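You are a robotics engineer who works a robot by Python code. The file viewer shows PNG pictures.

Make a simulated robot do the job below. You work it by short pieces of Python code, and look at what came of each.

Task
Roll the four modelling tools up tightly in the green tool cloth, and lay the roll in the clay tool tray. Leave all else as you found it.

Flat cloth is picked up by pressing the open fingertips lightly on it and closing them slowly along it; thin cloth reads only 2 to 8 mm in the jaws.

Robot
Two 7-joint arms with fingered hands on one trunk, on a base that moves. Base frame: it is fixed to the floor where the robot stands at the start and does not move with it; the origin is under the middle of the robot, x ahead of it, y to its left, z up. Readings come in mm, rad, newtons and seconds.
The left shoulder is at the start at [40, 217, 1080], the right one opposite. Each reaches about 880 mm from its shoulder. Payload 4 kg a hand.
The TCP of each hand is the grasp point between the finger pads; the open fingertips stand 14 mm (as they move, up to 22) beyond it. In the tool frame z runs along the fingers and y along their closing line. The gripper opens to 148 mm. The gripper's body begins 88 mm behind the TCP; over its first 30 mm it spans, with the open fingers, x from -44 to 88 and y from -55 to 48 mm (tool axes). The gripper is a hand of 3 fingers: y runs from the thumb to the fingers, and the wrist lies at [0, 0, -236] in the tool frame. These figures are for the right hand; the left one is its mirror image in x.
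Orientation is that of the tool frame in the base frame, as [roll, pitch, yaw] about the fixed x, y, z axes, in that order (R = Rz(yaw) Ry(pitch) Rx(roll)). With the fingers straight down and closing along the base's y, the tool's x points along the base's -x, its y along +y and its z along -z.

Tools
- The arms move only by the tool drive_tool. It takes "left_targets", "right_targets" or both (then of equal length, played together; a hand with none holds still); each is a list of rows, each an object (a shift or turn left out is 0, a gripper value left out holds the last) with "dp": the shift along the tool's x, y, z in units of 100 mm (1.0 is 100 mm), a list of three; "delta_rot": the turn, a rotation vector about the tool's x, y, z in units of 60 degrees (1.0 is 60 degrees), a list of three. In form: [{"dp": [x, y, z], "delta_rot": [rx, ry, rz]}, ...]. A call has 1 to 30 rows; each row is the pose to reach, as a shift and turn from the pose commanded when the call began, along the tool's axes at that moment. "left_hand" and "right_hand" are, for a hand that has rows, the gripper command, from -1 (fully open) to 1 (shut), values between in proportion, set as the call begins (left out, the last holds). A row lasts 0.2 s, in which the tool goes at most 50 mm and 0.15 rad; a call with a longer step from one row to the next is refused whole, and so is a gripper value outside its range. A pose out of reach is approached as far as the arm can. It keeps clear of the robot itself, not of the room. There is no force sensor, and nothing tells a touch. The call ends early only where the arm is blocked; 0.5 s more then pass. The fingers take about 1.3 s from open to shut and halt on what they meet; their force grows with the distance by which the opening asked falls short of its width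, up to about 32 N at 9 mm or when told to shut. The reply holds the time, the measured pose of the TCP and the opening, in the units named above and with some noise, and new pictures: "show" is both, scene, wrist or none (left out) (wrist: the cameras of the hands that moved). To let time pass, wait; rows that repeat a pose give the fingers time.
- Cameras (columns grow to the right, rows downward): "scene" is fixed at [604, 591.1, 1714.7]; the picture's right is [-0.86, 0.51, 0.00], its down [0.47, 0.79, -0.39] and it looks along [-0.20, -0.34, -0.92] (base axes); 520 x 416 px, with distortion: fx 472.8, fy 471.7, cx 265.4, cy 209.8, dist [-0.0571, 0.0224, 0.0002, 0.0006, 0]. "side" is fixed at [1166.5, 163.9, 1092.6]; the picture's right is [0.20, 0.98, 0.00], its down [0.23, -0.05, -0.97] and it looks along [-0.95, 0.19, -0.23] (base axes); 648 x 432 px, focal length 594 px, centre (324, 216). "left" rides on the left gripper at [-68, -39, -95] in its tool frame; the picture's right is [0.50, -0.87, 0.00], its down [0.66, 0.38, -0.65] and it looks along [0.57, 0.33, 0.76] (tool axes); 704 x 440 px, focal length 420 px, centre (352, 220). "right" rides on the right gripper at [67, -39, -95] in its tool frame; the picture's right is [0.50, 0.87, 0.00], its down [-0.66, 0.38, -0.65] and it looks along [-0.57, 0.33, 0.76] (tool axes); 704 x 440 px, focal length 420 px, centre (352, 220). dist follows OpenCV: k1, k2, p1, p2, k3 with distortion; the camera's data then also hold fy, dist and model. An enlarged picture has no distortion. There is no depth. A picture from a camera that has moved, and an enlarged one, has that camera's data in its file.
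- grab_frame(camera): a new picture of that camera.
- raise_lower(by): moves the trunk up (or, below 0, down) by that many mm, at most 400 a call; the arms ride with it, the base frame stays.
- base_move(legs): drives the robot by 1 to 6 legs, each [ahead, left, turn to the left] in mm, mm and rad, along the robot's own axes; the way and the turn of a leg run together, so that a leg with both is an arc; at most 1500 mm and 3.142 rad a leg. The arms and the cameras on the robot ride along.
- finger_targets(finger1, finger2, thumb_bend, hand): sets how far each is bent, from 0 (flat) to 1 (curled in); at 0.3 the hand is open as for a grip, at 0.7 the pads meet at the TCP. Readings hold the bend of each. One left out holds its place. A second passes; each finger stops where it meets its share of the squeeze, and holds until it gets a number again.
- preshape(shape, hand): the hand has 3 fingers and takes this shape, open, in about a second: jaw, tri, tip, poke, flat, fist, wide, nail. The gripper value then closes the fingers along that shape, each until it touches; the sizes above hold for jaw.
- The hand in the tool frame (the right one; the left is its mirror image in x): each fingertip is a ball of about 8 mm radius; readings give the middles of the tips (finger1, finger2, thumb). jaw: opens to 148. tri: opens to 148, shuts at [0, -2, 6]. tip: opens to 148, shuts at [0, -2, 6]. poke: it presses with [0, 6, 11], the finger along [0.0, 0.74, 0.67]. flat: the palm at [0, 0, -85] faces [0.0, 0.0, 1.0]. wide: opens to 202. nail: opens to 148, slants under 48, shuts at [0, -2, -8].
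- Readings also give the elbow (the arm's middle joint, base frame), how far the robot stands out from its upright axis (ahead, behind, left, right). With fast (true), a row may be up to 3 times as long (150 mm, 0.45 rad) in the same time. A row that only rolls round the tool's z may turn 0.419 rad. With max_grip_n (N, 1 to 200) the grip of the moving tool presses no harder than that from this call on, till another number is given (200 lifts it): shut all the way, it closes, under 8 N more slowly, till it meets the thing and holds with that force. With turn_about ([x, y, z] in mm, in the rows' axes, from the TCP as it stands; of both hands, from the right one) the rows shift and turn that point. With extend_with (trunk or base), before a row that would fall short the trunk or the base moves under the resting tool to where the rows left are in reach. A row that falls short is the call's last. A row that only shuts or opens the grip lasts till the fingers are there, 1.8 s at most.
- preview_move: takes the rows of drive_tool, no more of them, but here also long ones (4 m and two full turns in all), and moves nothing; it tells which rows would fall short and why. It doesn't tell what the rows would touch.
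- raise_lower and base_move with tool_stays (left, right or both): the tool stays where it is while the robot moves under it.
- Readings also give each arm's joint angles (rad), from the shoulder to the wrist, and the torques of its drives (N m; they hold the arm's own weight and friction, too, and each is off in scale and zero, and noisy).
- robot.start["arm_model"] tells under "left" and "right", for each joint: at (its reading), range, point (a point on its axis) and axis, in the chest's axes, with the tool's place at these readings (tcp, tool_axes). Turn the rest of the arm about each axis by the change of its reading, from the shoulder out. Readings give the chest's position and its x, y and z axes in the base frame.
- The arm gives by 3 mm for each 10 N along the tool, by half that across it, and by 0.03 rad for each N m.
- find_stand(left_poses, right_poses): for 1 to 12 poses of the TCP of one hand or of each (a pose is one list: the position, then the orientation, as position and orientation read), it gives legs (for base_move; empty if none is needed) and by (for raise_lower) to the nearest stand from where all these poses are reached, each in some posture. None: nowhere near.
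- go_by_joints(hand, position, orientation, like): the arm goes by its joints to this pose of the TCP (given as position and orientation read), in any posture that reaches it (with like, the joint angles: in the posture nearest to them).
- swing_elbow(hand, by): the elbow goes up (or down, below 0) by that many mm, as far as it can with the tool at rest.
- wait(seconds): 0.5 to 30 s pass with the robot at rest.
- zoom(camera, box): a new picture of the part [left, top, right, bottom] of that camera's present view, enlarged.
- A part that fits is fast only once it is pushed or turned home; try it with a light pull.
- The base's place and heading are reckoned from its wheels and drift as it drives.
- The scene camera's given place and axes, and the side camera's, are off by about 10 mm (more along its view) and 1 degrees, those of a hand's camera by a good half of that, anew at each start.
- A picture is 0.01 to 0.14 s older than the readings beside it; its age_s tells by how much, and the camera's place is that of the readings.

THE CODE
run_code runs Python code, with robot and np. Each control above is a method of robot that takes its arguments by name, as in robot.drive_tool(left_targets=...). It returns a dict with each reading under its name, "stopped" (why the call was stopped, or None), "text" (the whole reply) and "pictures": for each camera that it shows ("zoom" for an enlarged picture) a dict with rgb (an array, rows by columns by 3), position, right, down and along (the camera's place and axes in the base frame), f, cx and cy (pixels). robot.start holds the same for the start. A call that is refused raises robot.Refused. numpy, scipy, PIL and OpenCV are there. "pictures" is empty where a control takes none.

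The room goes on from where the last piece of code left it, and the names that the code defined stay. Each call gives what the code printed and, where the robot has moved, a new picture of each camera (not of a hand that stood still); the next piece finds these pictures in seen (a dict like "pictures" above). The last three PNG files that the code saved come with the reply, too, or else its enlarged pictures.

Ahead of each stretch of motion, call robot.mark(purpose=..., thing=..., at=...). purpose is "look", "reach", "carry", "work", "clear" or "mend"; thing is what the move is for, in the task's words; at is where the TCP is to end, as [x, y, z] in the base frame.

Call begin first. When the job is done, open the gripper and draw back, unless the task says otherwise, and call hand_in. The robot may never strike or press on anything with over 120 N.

Request:
begin()

```text
The code runs in /workdir/runs/start0.
time_s: 0.0
left_position: [412.7, 499.8, 999.5]
left_orientation: [-3.141, 0.0, 3.141]
left_grip_width: 148.0
left_shape: jaw
left_bend: [0.3, 0.3, 0.3]
left_fingertips: [[-71.1, 40.9, 6.0], [70.2, 42.2, 5.8], [-0.4, -81.5, 5.8]]
left_joint angles: [1.838, 1.295, -1.389, 1.632, -2.581, 2.662, -2.32]
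left_joint torques: [10.42, -4.68, 5.38, -0.1, -0.06, 0.07, -0.05]
left_elbow: [161.1, 561.6, 1121.4]
right_position: [448.5, 69.3, 1075.9]
right_orientation: [-3.142, 0.0, 3.141]
right_grip_width: 147.7
right_shape: jaw
right_bend: [0.3, 0.3, 0.3]
right_fingertips: [[71.4, 40.7, 6.0], [-70.9, 41.6, 5.0], [-0.7, -82.5, 6.0]]
right_joint angles: [2.105, 0.023, -1.583, 1.335, 2.794, -2.08, 0.476]
right_joint torques: [17.06, 2.55, 5.32, -2.49, 0.09, 0.02, 0.03]
right_elbow: [353.5, -191.7, 1265.6]
trunk travel left (down, up): [-250.0, 256.0]
robot x, y, heading: [-2.8, 2.9, -0.003]
stands out: [530.0, 276.0, 626.0, 276.0]
chest position: [4.6, 2.2, 1079.5]
chest axes: [[1.0, 0.0, -0.004], [0.0, 1.0, -0.0024], [0.004, 0.0024, 1.0]]
at 0 s; pictures: scene, right, left, side
```

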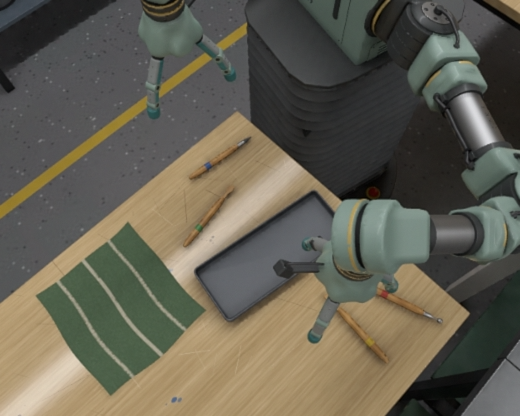

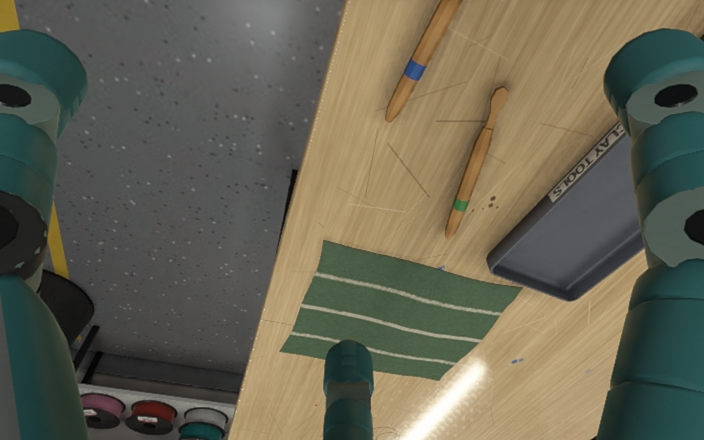

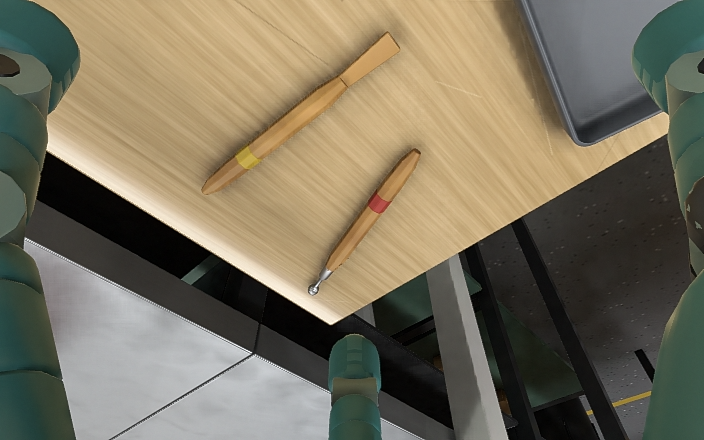

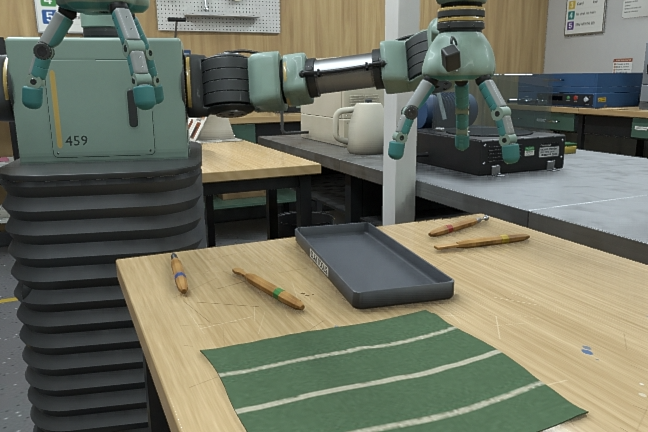

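```python
import numpy as np, cv2, json
from PIL import Image
S=robot.start
print(S.keys())
for k,v in S['pictures'].items():
    print(k,{a:(b if a!='rgb' else b.shape) for a,b in v.items()})
print(json.dumps(S['arm_model'],default=str)[:4000])
z1=robot.zoom(camera='scene',box=[20,200,240,416])
z2=robot.zoom(camera='scene',box=[160,110,370,330])
z3=robot.zoom(camera='side',box=[100,190,648,432])
for n,z in zip('abc',[z1,z2,z3]):
    p=z['pictures']['zoom']; print({a:(b if a!='rgb' else b.shape) for a,b in p.items()})
    Image.fromarray(p['rgb']).save(f'z{n}.png')
```

```text
dict_keys(['stopped', 'text', 'time_s', 'left_position', 'left_orientation', 'left_grip_width', 'left_shape', 'left_bend', 'left_fingertips', 'left_joint angles', 'left_joint torques', 'left_elbow', 'right_position', 'right_orientation', 'right_grip_width', 'right_shape', 'right_bend', 'right_fingertips', 'right_joint angles', 'right_joint torques', 'right_elbow', 'trunk travel left (down, up)', 'robot x, y, heading', 'stands out', 'chest position', 'chest axes', 'pictures', 'arm_model'])
scene {'position': array([ 604. ,  591.1, 1714.7]), 'right': array([-0.8623,  0.5063,  0.    ]), 'down': array([ 0.4655,  0.7928, -0.3935]), 'along': array([-0.1992, -0.3393, -0.9193]), 'f': 472.8, 'cx': 265.4, 'cy': 209.8, 'fy': 471.7, 'dist': array([-0.0571,  0.0224,  0.0002,  0.0006,  0.    ]), 'model': 'radial', 'age_s': 0.027, 'rgb': (416, 520, 3)}
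right {'position': array([ 379.6,   30.6, 1170.6]), 'right': array([-0.4995,  0.8664, -0.0012]), 'down': array([0.6539, 0.3779, 0.6554]), 'along': array([ 0.5682,  0.3266, -0.7553]), 'f': 419.7, 'cx': 352.0, 'cy': 220.0, 'age_s': 0.044, 'rgb': (440, 704, 3)}
left {'position': array([ 479.6,  461. , 1092.9]), 'right': array([-0.4992, -0.8665,  0.001 ]), 'down': array([-0.6542,  0.3776,  0.6553]), 'along': array([-0.5682,  0.3264, -0.7554]), 'f': 419.7, 'cx': 352.0, 'cy': 220.0, 'age_s': 0.027, 'rgb': (440, 704, 3)}
side {'position': array([1166.5,  163.9, 1092.6]), 'right': array([0.1981, 0.9802, 0.    ]), 'down': array([ 0.2292, -0.0463, -0.9723]), 'along': array([-0.953 ,  0.1926, -0.2338]), 'f': 593.5, 'cx': 324.0, 'cy': 216.0, 'age_s': 0.03, 'rgb': (432, 648, 3)}
{"left": {"at": [1.83713, 1.29434, -1.38998, 1.63241, -2.58187, 2.6611, -2.31954], "range": [[-1.15192, 2.96706], [-0.40143, 2.56563], [-2.56563, 2.56563], [0.03491, 2.51327], [-2.86234, 2.86234], [-2.86234, 2.86234], [-3.00197, 3.00197]], "point": [[35.7, 143.8, 1.3], [35.7, 214.0, 1.5], [64.5, 319.3, 9.7], [157.7, 557.1, 41.7], [242.4, 556.3, 82.1], [402.3, 494.3, 161.4], [402.7, 494.6, 106.4]], "axis": [[0.0, -1.0, -0.0024], [-0.2671, -0.0023, 0.9637], [-0.2631, -0.9618, -0.0752], [0.4294, -0.0469, -0.9019], [-0.8461, 0.3282, -0.4199], [-0.5931, 0.6324, 0.4983], [-0.0077, -0.0043, 1.0]], "slides": [false, false, false, false, false, false, false], "tcp": [404.1, 495.3, -74.2], "tool_axes": [[-1.0, 0.0003, -0.0077], [0.0002, 1.0, 0.0043], [0.0077, 0.0043, -1.0]]}, "right": {"at": [2.10504, 0.02182, -1.58354, 1.3357, 2.7948, -2.07991, 0.47613], "range": [[-1.15192, 2.96706], [-0.40143, 2.56563], [-2.56563, 2.56563], [0.03491, 2.51327], [-2.86234, 2.86234], [-2.86234, 2.86234], [-3.00197, 3.00197]], "point":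 [[35.7, -149.0, 0.6], [35.7, -219.2, 0.4], [129.7, -221.7, 56.6], [350.0, -197.5, 187.7], [394.9, -119.3, 213.5], [437.3, 63.3, 236.5], [437.7, 63.6, 181.5]], "axis": [[0.0, -1.0, -0.0024], [0.5126, 0.0021, -0.8587], [0.8584, -0.0231, 0.5124], [-0.5123, 0.0107, 0.8588], [0.2246, 0.9668, 0.122], [0.7735, 0.3997, -0.4919], [0.0081, 0.005, -1.0]], "slides": [false, false, false, false, false, false, false], "tcp": [439.2, 64.5, 0.8], "tool_axes": [[-1.0, -0.0003, -0.0081], [-0.0004, 1.0, 0.005], [0.0081, 0.005, -1.0]]}}
{'position': array([ 604. ,  591.1, 1714.7]), 'right': array([-0.8623,  0.5063,  0.    ]), 'down': array([ 0.4655,  0.7928, -0.3935]), 'along': array([-0.1992, -0.3393, -0.9193]), 'f': 891.1, 'cx': 515.7, 'cy': 18.7, 'age_s': 0.027, 'rgb': (417, 520, 3)}
{'position': array([ 604. ,  591.1, 1714.7]), 'right': array([-0.8623,  0.5063,  0.    ]), 'down': array([ 0.4655,  0.7928, -0.3935]), 'along': array([-0.1992, -0.3393, -0.9193]), 'f': 889.4, 'cx': 260.8, 'cy': 189.1, 'age_s': 0.027, 'rgb': (417, 520, 3)}
{'position': array([1166.5,  163.9, 1092.6]), 'right': array([0.1981, 0.9802, 0.    ]), 'down': array([ 0.2292, -0.0463, -0.9723]), 'along': array([-0.953 ,  0.1926, -0.2338]), 'f': 701.7, 'cx': 264.9, 'cy': 176.6, 'age_s': 0.03, 'rgb': (432, 648, 3)}
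at 0 s; pictures: za.png, zb.png, zc.png
```

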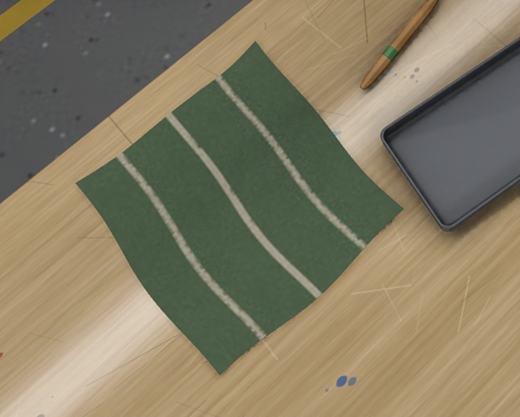

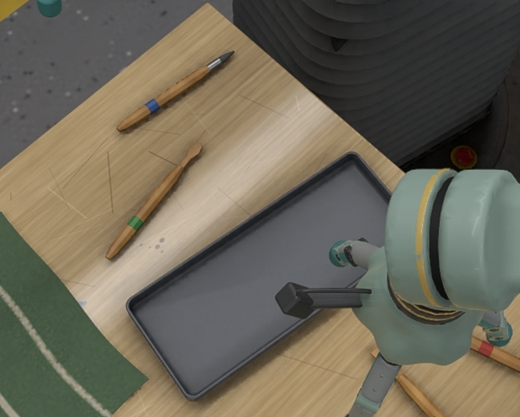

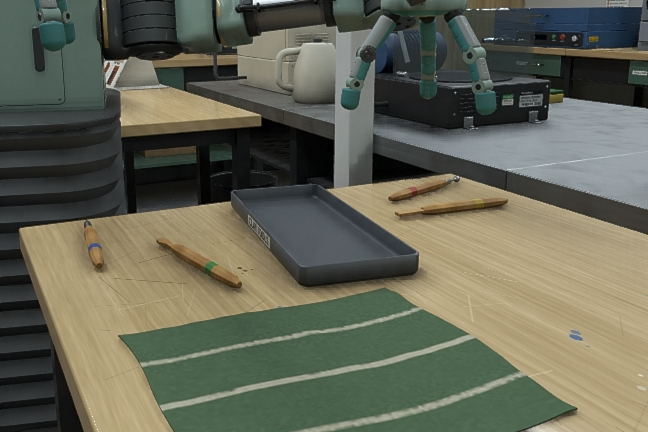

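```python
from scipy.spatial.transform import Rotation as Rot
def ray(cam,uv):
    u,v=uv
    fx=cam['f']; fy=cam.get('fy',fx)
    if 'dist' in cam and cam['dist'] is not None:
        K=np.array([[fx,0,cam['cx']],[0,fy,cam['cy']],[0,0,1.]])
        x,y=cv2.undistortPoints(np.array([[[u,v]]],float),K,np.array(cam['dist'],float))[0,0]
    else:
        x=(u-cam['cx'])/fx; y=(v-cam['cy'])/fy
    d=np.array(cam['along'])+x*np.array(cam['right'])+y*np.array(cam['down'])
    return np.array(cam['position'],float),d/np.linalg.norm(d)
def onz(cam,uv,z):
    o,d=ray(cam,uv); return o+d*(z-o[2])/d[2]
def tri(obs):
    A=np.zeros((3,3));b=np.zeros(3);rs=[]
    for cam,uv in obs:
        o,d=ray(cam,uv); M=np.eye(3)-np.outer(d,d); A+=M;b+=M@o; rs.append((o,d))
    p=np.linalg.solve(A,b)
    return p,[float(np.linalg.norm(np.cross(p-o,d))) for o,d in rs]
def proj(cam,p):
    q=np.array(p,float)-cam['position']
    x=q@cam['right']/(q@cam['along']); y=q@cam['down']/(q@cam['along'])
    fx=cam['f']; fy=cam.get('fy',fx)
    if 'dist' in cam and cam['dist'] is not None:
        k1,k2,p1,p2,k3=cam['dist']; r2=x*x+y*y; s=1+k1*r2+k2*r2*r2+k3*r2**3
        x,y=x*s+2*p1*x*y+p2*(r2+2*x*x), y*s+p1*(r2+2*y*y)+2*p2*x*y
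    return np.array([cam['cx']+fx*x,cam['cy']+fy*y])
np.set_printoptions(precision=1,suppress=True)
P=S['pictures']; sc,sd,rc,lc=P['scene'],P['side'],P['right'],P['left']
pts={
'cloth_A(near,right)':[(sc,(128.5,222)),(sd,(201,350)),(rc,(324,240))],
'cloth_B(near,left)':[(sc,(205,310)),(sd,(427,310)),(rc,(522,288))],
'cloth_C(far,left)':[(sc,(111,394)),(sd,(588,412)),(rc,(440,380))],
'cloth_D(far,right)':[(sc,(36.5,295)),(rc,(280,351))],
'blue_butt':[(sc,(190.5,178)),(sd,(185,294)),(rc,(389,121))],
'blue_tip':[(sc,(250,138)),(sd,(172,253))],
'green_butt':[(sc,(184.5,246)),(sd,(304,308)),(rc,(448,237))],
'green_tip':[(sc,(234,187)),(sd,(233,269)),(rc,(502,87))],
'yellow_butt':[(sc,(387,361)),(sd,(529,236)),(lc,(204,192))],
'yellow_tip':[(sd,(435,248)),(lc,(394,40))],
'red_ball':[(sc,(439,320)),(sd,(486,217)),(lc,(313,290))],
'red_butt':[(sd,(429,234)),(lc,(418,150))],
'table_c1':[(sc,(238,112)),(sd,(116,260))],
'table_c2':[(sc,(469,314)),(lc,(331,324))],
}
for k,o in pts.items():
    p,r=tri(o); print(k,p,np.round(r,1))
```

```text
cloth_A(near,right) [662.  155.9 849.1] [1.9 3.3 2.5]
cloth_B(near,left) [611.8 389.3 851. ] [1.5 2.9 3.6]
cloth_C(far,left) [821.9 434.8 852.9] [1.6 4.  3.7]
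cloth_D(far,right) [875.4 203.4 850.8] [2. 2.]
blue_butt [511.8 136.4 850.5] [3.4 2.6 5. ]
blue_tip [361.5 113.7 853.3] [0.4 0.4]
green_butt [588.8 261.2 854. ] [1.5 2.7 3.6]
green_tip [443.  196.6 852.4] [3.4 4.1 5.3]
yellow_butt [380.4 635.3 856.9] [4.6 4.  4.6]
yellow_tip [400.8 479.7 850.2] [0.6 0.6]
red_ball [257.8 625.7 859. ] [4.7 5.1 5.4]
red_butt [329.7 497.6 851. ] [1.1 1.1]
table_c1 [348.7  37.6 844.3] [0.9 0.9]
table_c2 [206.  640.6 862.9] [0.1 0.1]
at 0 s; pictures: none, as the robot has not moved
```

```python
Z={}
def zoom(name,camera,box):
    z=robot.zoom(camera=camera,box=box)['pictures']['zoom']; Z[name]=z
    Image.fromarray(z['rgb']).save(name+'.png'); return z
zoom('l_tools','left',[170,10,490,310]); zoom('r_tools','right',[330,0,580,250]); zoom('r_cloth','right',[270,225,535,390])
```

```text
at 0 s; pictures: l_tools.png, r_tools.png, r_cloth.png
```

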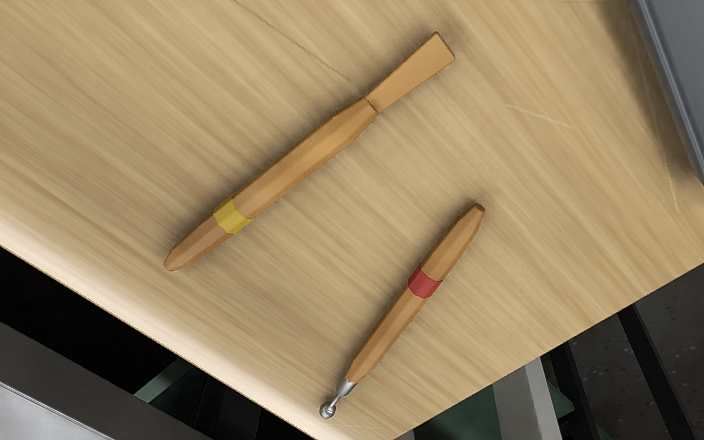

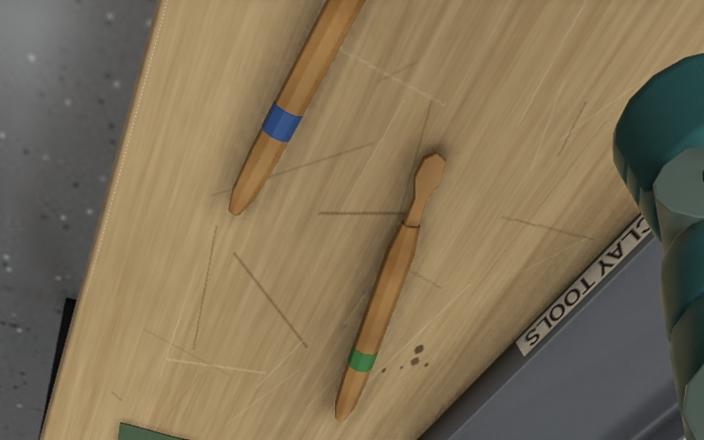

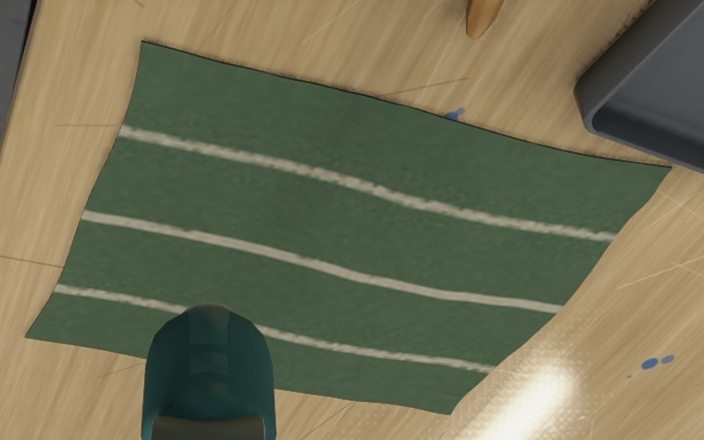

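```python
zoom('s_lhand','side',[340,0,580,175]); zoom('s_cloth','side',[190,290,460,432]); zoom('s_tools','side',[150,235,320,325])
```

```text
at 0 s; pictures: s_lhand.png, s_cloth.png, s_tools.png
```

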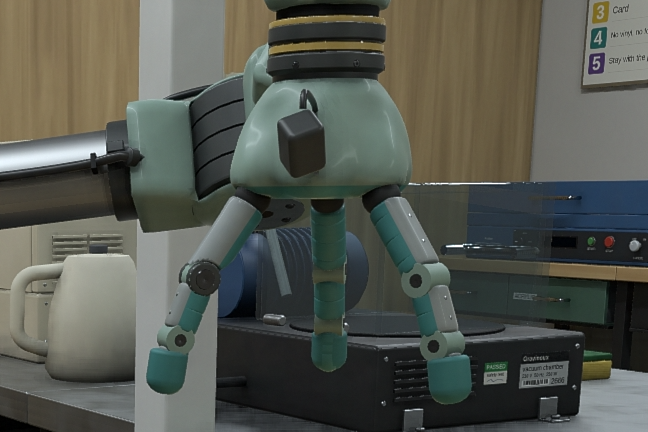

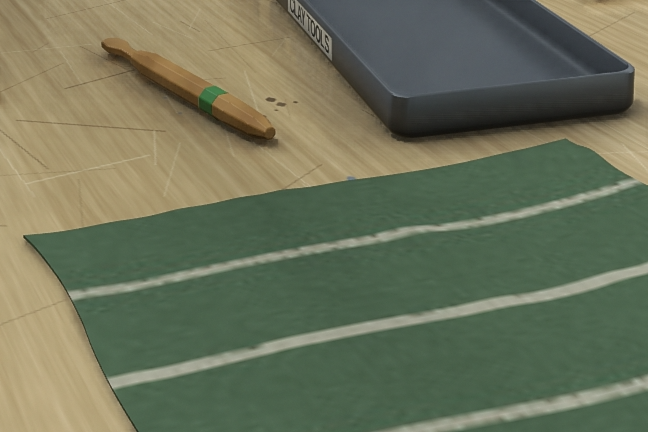

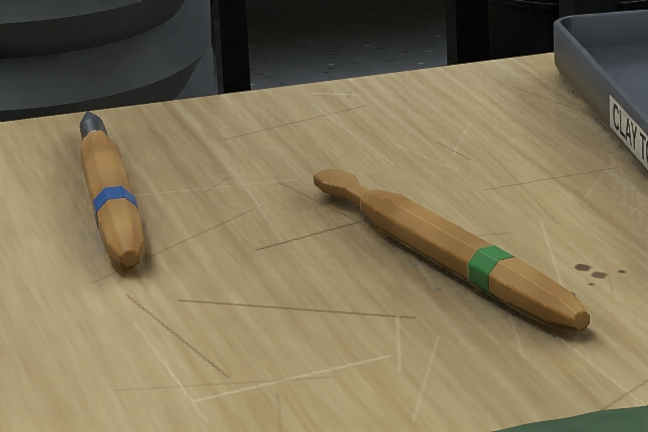

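```python
def projN(cam,Pw):
    q=Pw-cam['position']; a=q@cam['along']
    x=q@cam['right']/a; y=q@cam['down']/a
    fx=cam['f']; fy=cam.get('fy',fx)
    if 'dist' in cam and cam['dist'] is not None:
        k1,k2,p1,p2,k3=cam['dist']; r2=x*x+y*y; s=1+k1*r2+k2*r2*r2+k3*r2**3
        x,y=x*s+2*p1*x*y+p2*(r2+2*x*x), y*s+p1*(r2+2*y*y)+2*p2*x*y
    u=cam['cx']+fx*x; v=cam['cy']+fy*y
    u=np.where(a>1,u,-1e4)
    return u,v
def topdown(cam,z,xr,yr,res,grid=100):
    xs=np.arange(xr[1],xr[0],-res); ys=np.arange(yr[1],yr[0],-res)
    X,Y=np.meshgrid(xs,ys,indexing='ij')
    u,v=projN(cam,np.stack([X,Y,np.full_like(X,z,dtype=float)],-1).astype(float))
    im=cv2.remap(np.ascontiguousarray(cam['rgb']),u.astype(np.float32),v.astype(np.float32),cv2.INTER_CUBIC)
    if grid:
        for x in np.arange(np.ceil(xr[0]/grid)*grid,xr[1],grid):
            r=int(round((xr[1]-x)/res)); cv2.line(im,(0,r),(im.shape[1],r),(255,255,0),1); cv2.putText(im,str(int(x)),(2,r-2),0,0.35,(255,255,255),1)
        for y in np.arange(np.ceil(yr[0]/grid)*grid,yr[1],grid):
            c=int(round((yr[1]-y)/res)); cv2.line(im,(c,0),(c,im.shape[0]),(255,255,0),1); cv2.putText(im,str(int(y)),(c+2,10),0,0.35,(255,255,255),1)
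    return im
Image.fromarray(topdown(sc,849,(150,1000),(-50,750),1.0)).save('t1.png')
a=topdown(sc,0,(-500,1800),(-1100,800),3.5,grid=250); b=topdown(rc,0,(-500,1800),(-1100,800),3.5,grid=250)
Image.fromarray(np.hstack([a,b])).save('t2.png')
zoom('base','scene',[230,0,480,260])
```

```text
at 0 s; pictures: t1.png, t2.png, base.png
```

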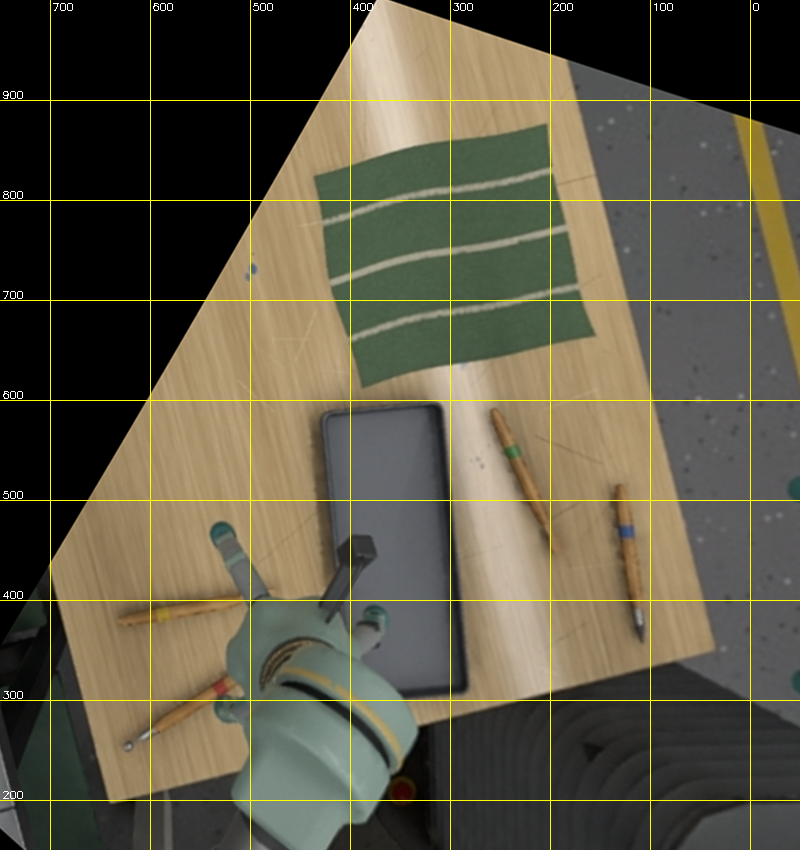

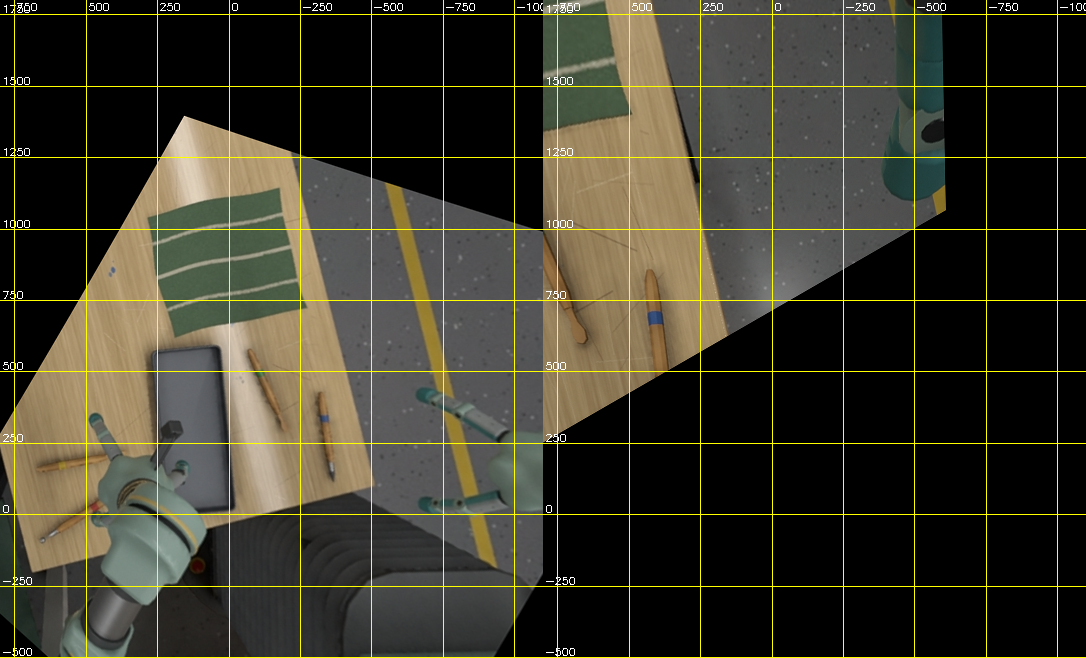

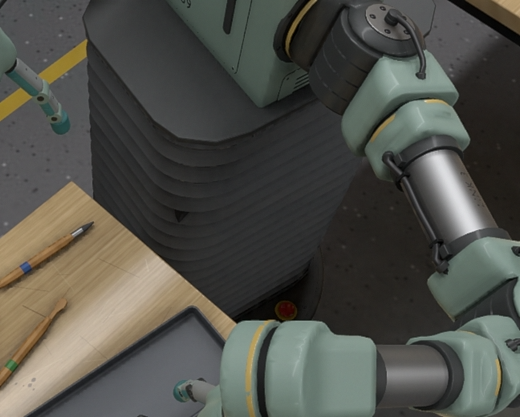

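```python
import pickle
from scipy.spatial.transform import Slerp
from scipy.interpolate import PchipInterpolator
def poseof(r,h): return np.array(r[h+'_position'],float), Rot.from_euler('xyz',r[h+'_orientation'])
def down(yaw_deg): return Rot.from_euler('xyz',[np.pi,0,np.radians(yaw_deg)])
last=S; CMD={h:poseof(S,h) for h in ('left','right')}
LOG=[]
def rec(r,name=None):
    global last
    if 'left_position' in r: last=r
    LOG.append((name,r)); return r
def brief(r,hs=('left','right')):
    print('t',r.get('time_s'),'stopped',r['stopped'])
    for h in hs:
        print(h,r[h+'_position'],np.round(np.degrees(r[h+'_orientation']),1),'w',r[h+'_grip_width'],'tips',r[h+'_fingertips'])
        print('   q',r[h+'_joint angles'],'tau',r[h+'_joint torques'],'elbow',r[h+'_elbow'])
def gcmd(w): return float(np.clip(1-w/74.0,-1,1))
def path(start,wps,vmax=35.,wmax=0.12,n=None):
    """smooth path through waypoints [(p,R)], eased at both ends"""
    ps=[np.array(start[0],float)]+[np.array(w[0],float) for w in wps]; Rs=[start[1]]+[w[1] for w in wps]
    c=[0.]
    for i in range(1,len(ps)):
        c.append(c[-1]+max(np.linalg.norm(ps[i]-ps[i-1])/vmax,(Rs[i-1].inv()*Rs[i]).magnitude()/wmax,1e-3))
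    c=np.array(c); fp=PchipInterpolator(c,np.array(ps)); sl=Slerp(c,Rot.concatenate(Rs))
    N=n or max(2,int(np.ceil(c[-1]))+1)
    t=np.arange(1,N+1)/N; a=min(0.5,1.5/N)
    s=np.where(t<a,t*t/(2*a),np.where(t>1-a,1-a-(1-t)**2/(2*a),t-a/2))/(1-a)
    s=np.clip(s*c[-1],0,c[-1])
    return [(fp(x),sl(x)) for x in s]
def rows(start,poses):
    p0,R0=start
    return [{'dp':[float(x) for x in R0.inv().apply(np.array(p)-p0)/100],'delta_rot':[float(x) for x in (R0.inv()*R).as_rotvec()/(np.pi/3)]} for p,R in poses]
def drive(L=None,R=None,lw=None,rw=None,show='none',name=None,**kw):
    a=dict(kw)
    if L is not None:
        a['left_targets']=rows(CMD['left'],L)
        if lw is not None: a['left_hand']=gcmd(lw)
    if R is not None:
        a['right_targets']=rows(CMD['right'],R)
        if rw is not None: a['right_hand']=gcmd(rw)
    r=rec(robot.drive_tool(show=show,**a),name)
    for h,Pz in (('left',L),('right',R)):
        if Pz is not None: CMD[h]=(np.array(Pz[-1][0],float),Pz[-1][1]) if not r['stopped'] else poseof(r,h)
    if r['stopped']: print('STOPPED',r['text'][:600])
    return r
def preview(L=None,R=None):
    a={}
    if L is not None: a['left_targets']=rows(CMD['left'],L)
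    if R is not None: a['right_targets']=rows(CMD['right'],R)
    r=robot.preview_move(**a); print(r['text'][:900]); return r
ims=[]
for h in ('left','right'):
    p,R=poseof(S,h); cam=P[h]
    print(h,R.inv().apply(cam['position']-p),np.round(R.inv().apply(np.array([cam['right'],cam['down'],cam['along']])),4).tolist())
    im=cam['rgb'].copy()
    for t in S[h+'_fingertips']:
        w=p+R.apply(t); uv=proj(cam,w); d=(w-cam['position'])@cam['along']
        print(uv,d); cv2.circle(im,(int(round(uv[0])),int(round(uv[1]))),int(8*cam['f']/d),(255,0,0),1)
    ims.append(im)
Image.fromarray(np.vstack(ims)).save('t1.png')
print(robot.find_stand(left_poses=[[300,550,862,3.1416,0,-1.06],[388,575,862,3.1416,0,-1.44],[745,345,862,3.1416,0,-2.915],[450,127,862,3.1416,0,-2.99]])['text'])
```

```text
left [-66.9 -38.8 -93.4] [[0.4987, -0.8668, -0.0005], [0.6544, 0.3768, -0.6555], [0.5684, 0.3265, 0.7552]]
[49.1 59.1] 98.7040260625926
[347.6 349.3] 179.291428088573
[650.   60.4] 98.77346842896831
right [ 68.9 -38.7 -94.7] [[0.5, 0.8661, 0.0016], [-0.6537, 0.3786, -0.6552], [-0.568, 0.3266, 0.7554]]
[644.9  63.2] 100.58605603427904
[351.6 350.9] 180.95189113342863
[51.3 66.3] 101.29862123661759
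legs: [[0.0, 75.0, 0.0], [0.0, 0.0, -0.524]]
by: 0.0
at 0 s; pictures: scene, side, t1.png
```

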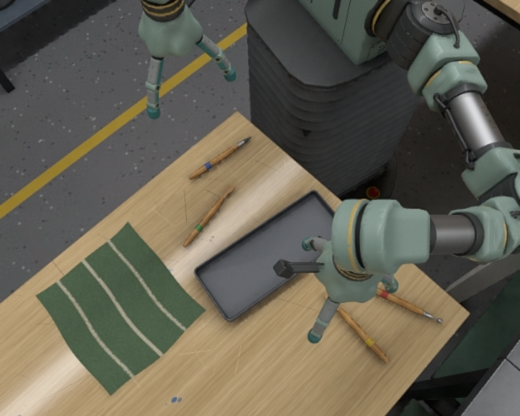

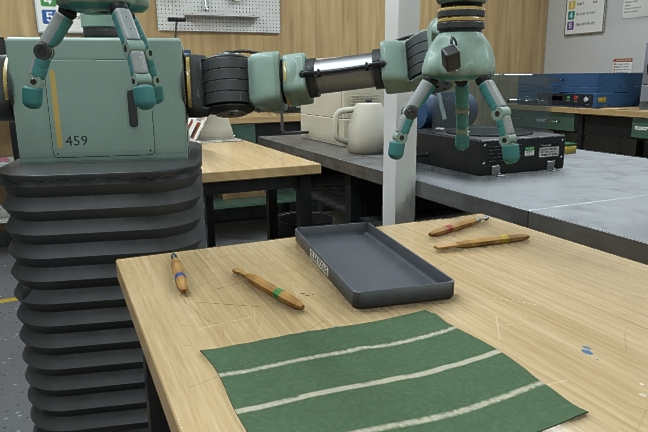

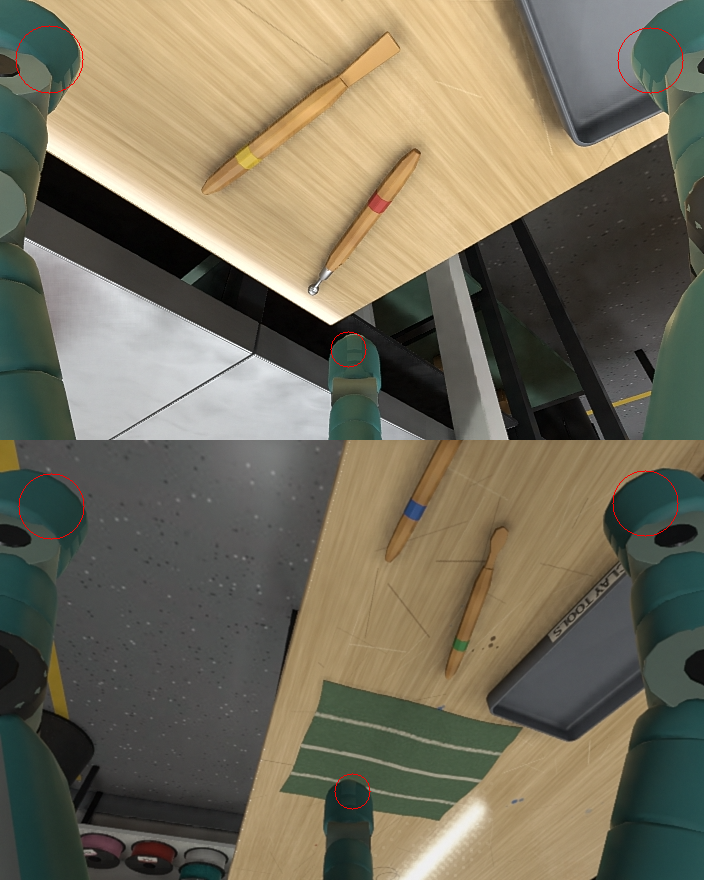

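```python
zl=Z['l_tools']
yb=onz(zl,(168,266),856); yn=onz(zl,(372,105),856); yt=onz(zl,(446,45),856)
rb=onz(zl,(480,207),856); rn=onz(zl,(352,380),856); rt=onz(zl,(326,413),856)
print(yb,yn,yt,np.linalg.norm(yb-yt)); print(rb,rn,rt,np.linalg.norm(rb-rt))
d=yt-yb; yawY=np.degrees(np.arctan2(d[1],d[0])); print(yawY)
g=yb+d/np.linalg.norm(d)*66
Rg=down(yawY); tgt=g-Rg.apply([0,-5,0]); tgt[2]=915
print(tgt)
# average a few still readings for the start pose
rs=[robot.grab_frame(camera='left') for i in range(4)]
print(rs[0].keys()); print([r['pictures']['left']['position'] for r in rs])
L=path(CMD['left'],[(tgt,Rg)],wmax=0.135)
print(len(L)); preview(L=L)
robot.mark(purpose='reach',thing='yellow modelling tool',at=[float(tgt[0]),float(tgt[1]),864.])
r=drive(L=L,lw=46,show='both',name='hoverY'); brief(r,['left'])
```

```text
[376.6 640.1 856. ] [396.1 514.4 856. ] [402.1 478.9 856. ] 163.20917192608934
[331.7 496.6 856. ] [263.7 606.2 856. ] [246.8 635.  856. ] 162.39866729085455
-81.001713968729
[382.  574.1 915. ]
dict_keys(['stopped', 'text', 'taken', 'pictures'])
[array([ 479.6,  461. , 1092.9]), array([ 479.6,  461. , 1092.9]), array([ 479.6,  461. , 1092.9]), array([ 479.6,  461. , 1092.9])]
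14
every row is in reach
left fingertips at the last pose, as now bent (base frame): [[329.0, 637.0, 910.0], [351.0, 497.0, 910.0], [461.0, 586.0, 910.0]]
t 4.1 stopped None
left [379.9, 573.2, 915.4] [-179.9    0.1  -81. ] w 45.6 tips [[-27.3, 14.9, 5.7], [27.5, 14.5, 6.6], [0.5, -31.0, 6.0]]
   q [1.517, 1.471, -1.264, 1.611, -2.409, 2.295, -0.543] tau [8.65, 0.84, 5.86, 0.55, -0.1, 0.11, -0.06] elbow [105.5, 574.8, 1087.2]
at 4 s; pictures: scene, left, side
```

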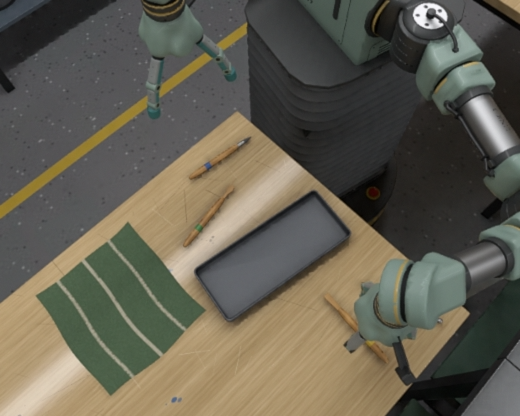

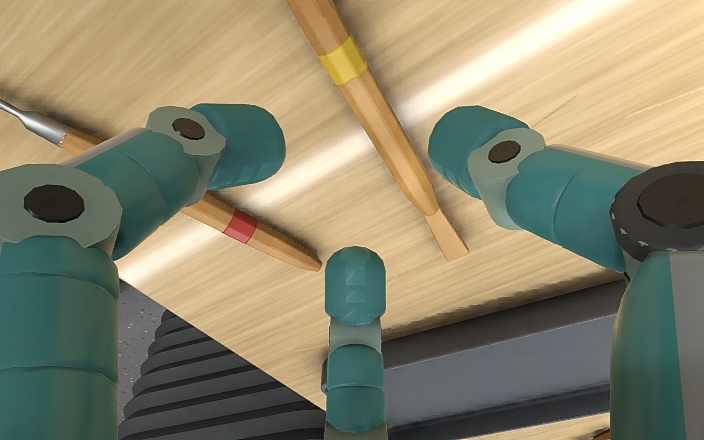

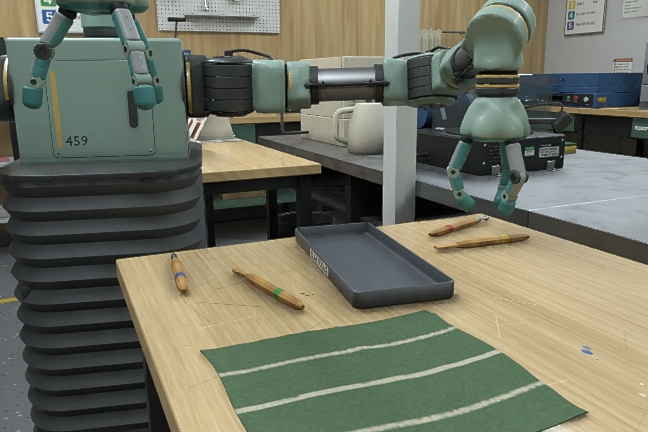

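```python
H1=r; c1=r['pictures']['left']
def overlay(cam,r,h,pts=(),scale=2):
    im=cv2.resize(cam['rgb'],None,fx=scale,fy=scale,interpolation=cv2.INTER_CUBIC)
    p,R=poseof(r,h)
    for t in r[h+'_fingertips']:
        w=p+R.apply(t); uv=(proj(cam,w)+.5)*scale-.5; d=(w-cam['position'])@cam['along']
        cv2.circle(im,(int(round(uv[0])),int(round(uv[1]))),int(8*cam['f']/d*scale),(255,0,0),1)
    for w in pts:
        uv=(proj(cam,w)+.5)*scale-.5; cv2.drawMarker(im,(int(round(uv[0])),int(round(uv[1]))),(0,0,255),0,10,1)
    return im
p,R=poseof(r,'left'); print(R.inv().apply(c1['position']-p),c1['position'],CMD['left'][0])
Image.fromarray(overlay(c1,r,'left',[yb,yn,yt,rb,rn,rt])).save('t1.png')
a=topdown(lc,849,(220,480),(400,700),0.4,grid=50); b=topdown(c1,849,(220,480),(400,700),0.4,grid=50)
Image.fromarray(np.hstack([a,b])).save('t2.png')
Image.fromarray(cv2.resize(lc['rgb'],None,fx=2,fy=2,interpolation=cv2.INTER_CUBIC)).save('t3.png')
```

```text
[-67.9 -38.4 -94.7] [ 407.   646.  1010.3] [382.  574.1 915. ]
at 4 s; pictures: t1.png, t2.png, t3.png
```

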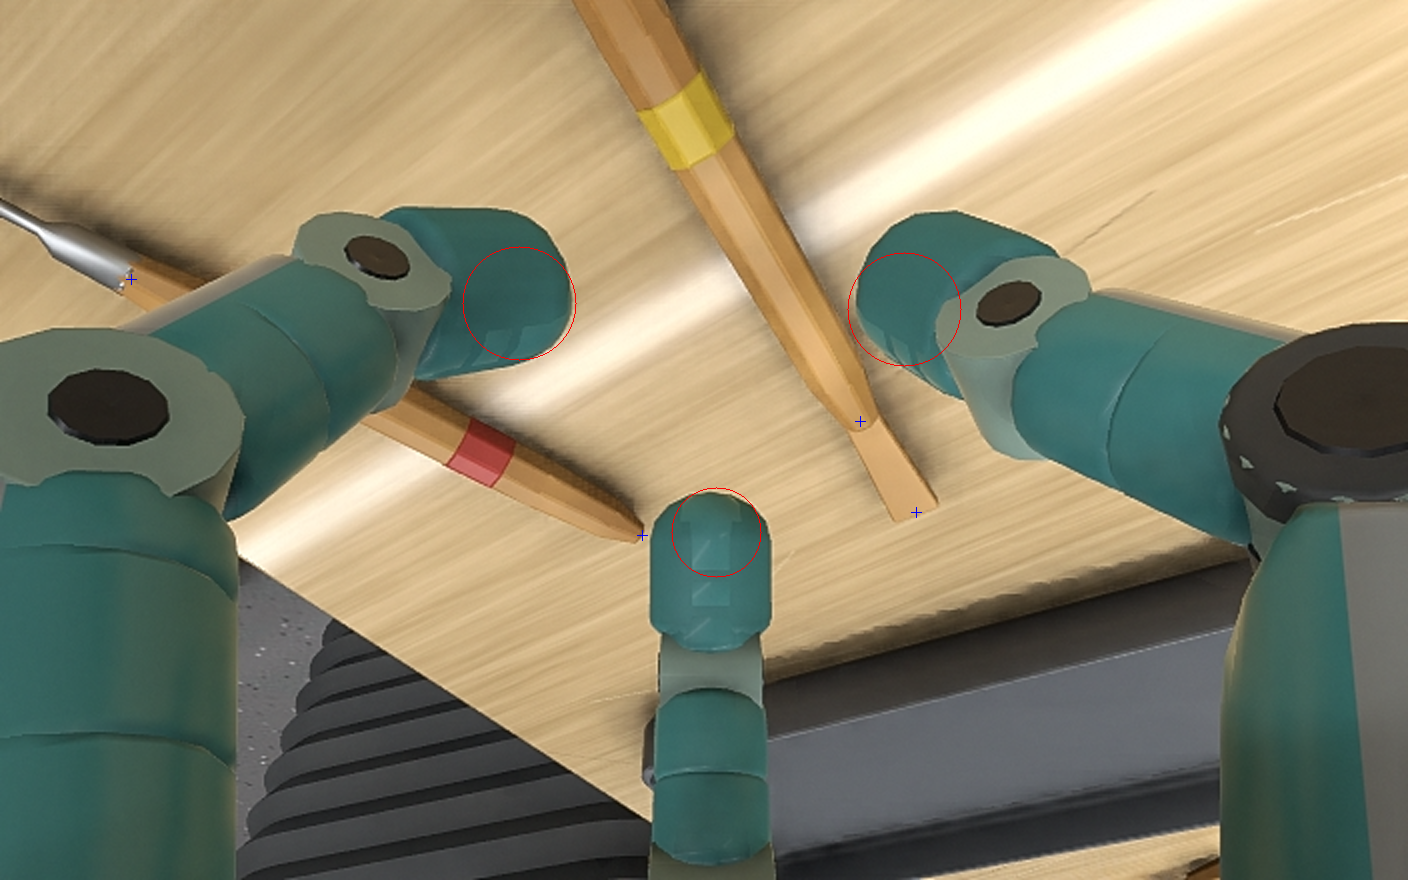

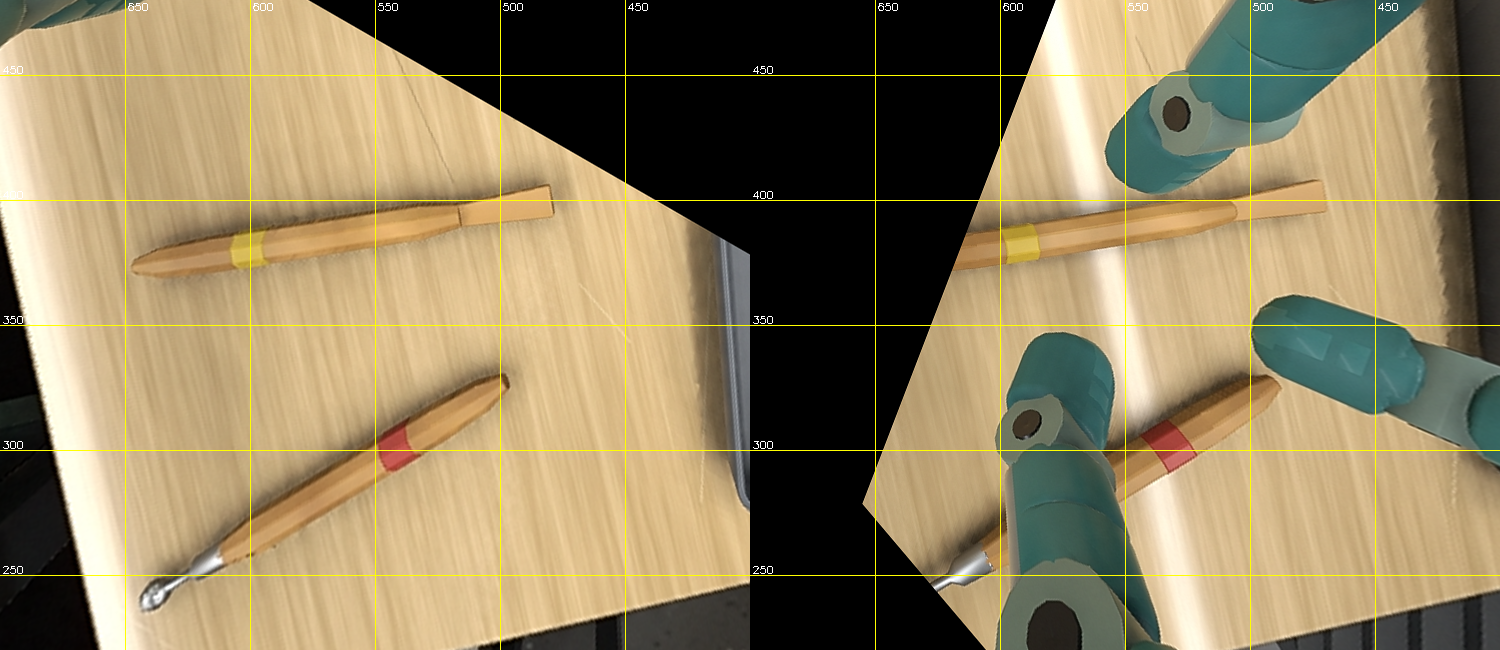

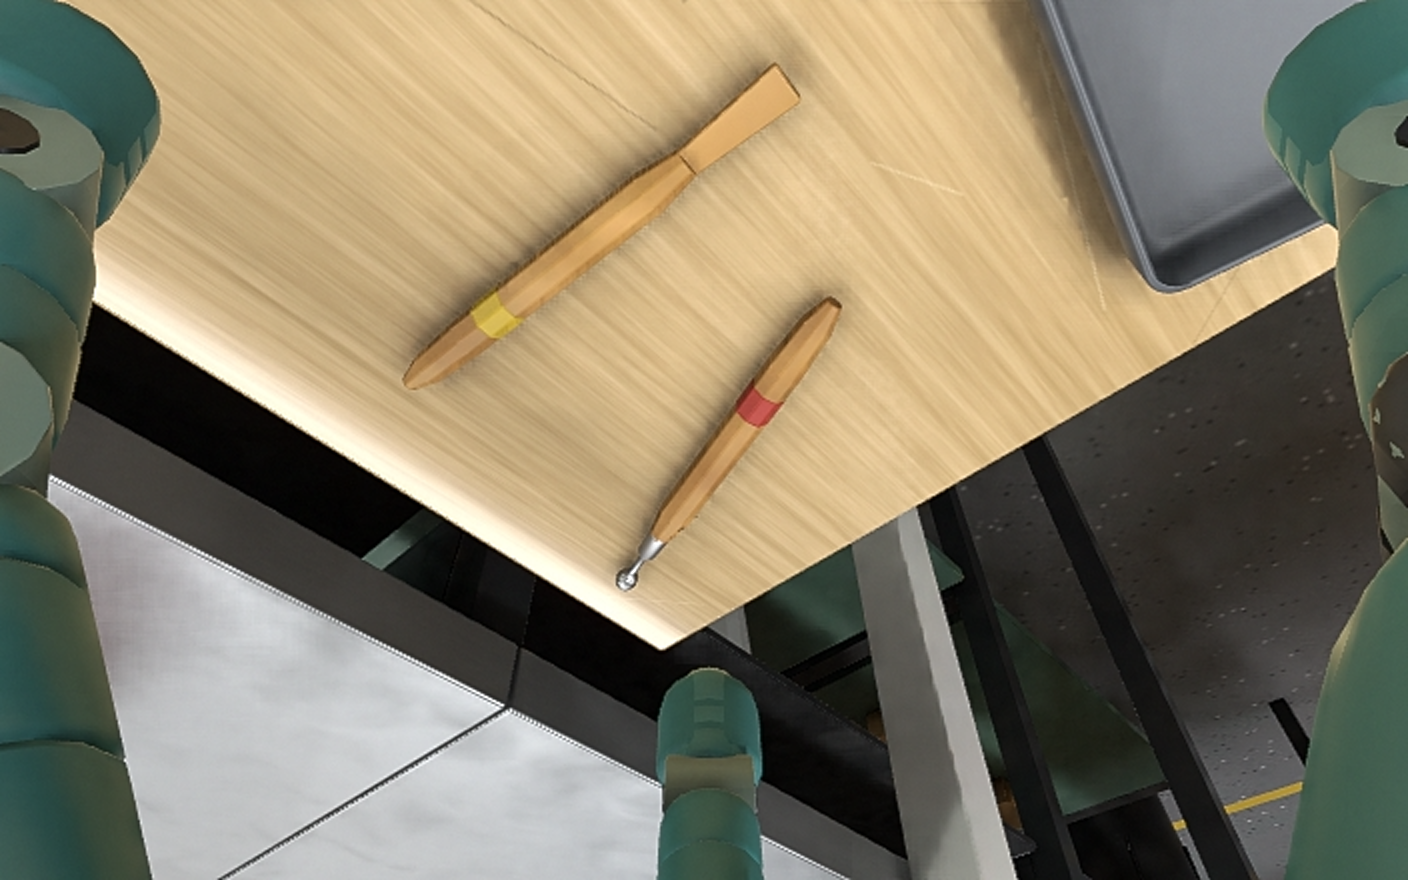

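```python
def h2(u,v): return ((u+.5)/2-.5,(v+.5)/2-.5)
for k,a,b in [('blade1',(777,63),(938,505)),('blade2',(801,97),(896,521)),('yband',(496,315),(686,121)),('rband',(759,405),(481,453)),('rbutt',(834,302),(640,533)),('ferr',(657,540),(127,280))]:
    p,e=tri([(lc,h2(*a)),(c1,h2(*b))]); print(k,p,np.round(e,2))
# widths
for cam,a,b in [(c1,(638,112),(703,72)),(c1,(672,168),(735,132))]:
    print(np.linalg.norm(onz(cam,h2(*a),856)-onz(cam,h2(*b),856)))
print(onz(c1,h2(686,121),857),onz(c1,h2(917,513),857),onz(c1,h2(790,300),857))
```

```text
blade1 [408.  479.4 856. ] [0. 0.]
blade2 [396.7 477.7 856.1] [0.1 0.1]
yband [383.8 595.2 856.7] [0.1 0.1]
rband [306.5 537.8 856.1] [0.1 0.1]
rbutt [331.3 496.9 855.2] [0.3 0.3]
ferr [265.1 606.8 858. ] [0.3 0.3]
13.697591087366385
13.625683392658367
[383.9 595.4 857. ] [402.4 479.6 857. ] [390.5 552.7 857. ]
at 4 s; pictures: none, as the robot has not moved
```

```python
TZ=848.5
CAMOFF={'left':np.array([-68.,-39,-95]),'right':np.array([68.,-39,-95])}
def meas(r,h):
    p,R=poseof(r,h)
    if h in r.get('pictures',{}):
        p=(p+r['pictures'][h]['position']-R.apply(CAMOFF[h]))/2
    return p,R
def sync(r,h): CMD[h]=(meas(r,h)[0],CMD[h][1])
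sync(r,'left')
tgt=np.array([382.4,572.2,TZ+15.5])
L=path(CMD['left'],[(tgt,Rg)],vmax=18)
r=drive(L=L,show='wrist',name='downY'); brief(r,['left'])
Image.fromarray(overlay(r['pictures']['left'],r,'left')).save('t1.png')
```

```text
t 5.4 stopped None
left [382.7, 574.0, 867.0] [-180.     0.1  -81. ] w 45.7 tips [[-27.3, 14.9, 5.7], [27.5, 14.5, 6.6], [0.5, -31.0, 6.0]]
   q [1.377, 1.485, -1.278, 1.625, -2.278, 2.054, -0.398] tau [7.15, 2.19, 5.46, 0.24, -0.05, -0.12, -0.02] elbow [101.2, 578.9, 1077.4]
at 5 s; pictures: scene, left, side, t1.png
```

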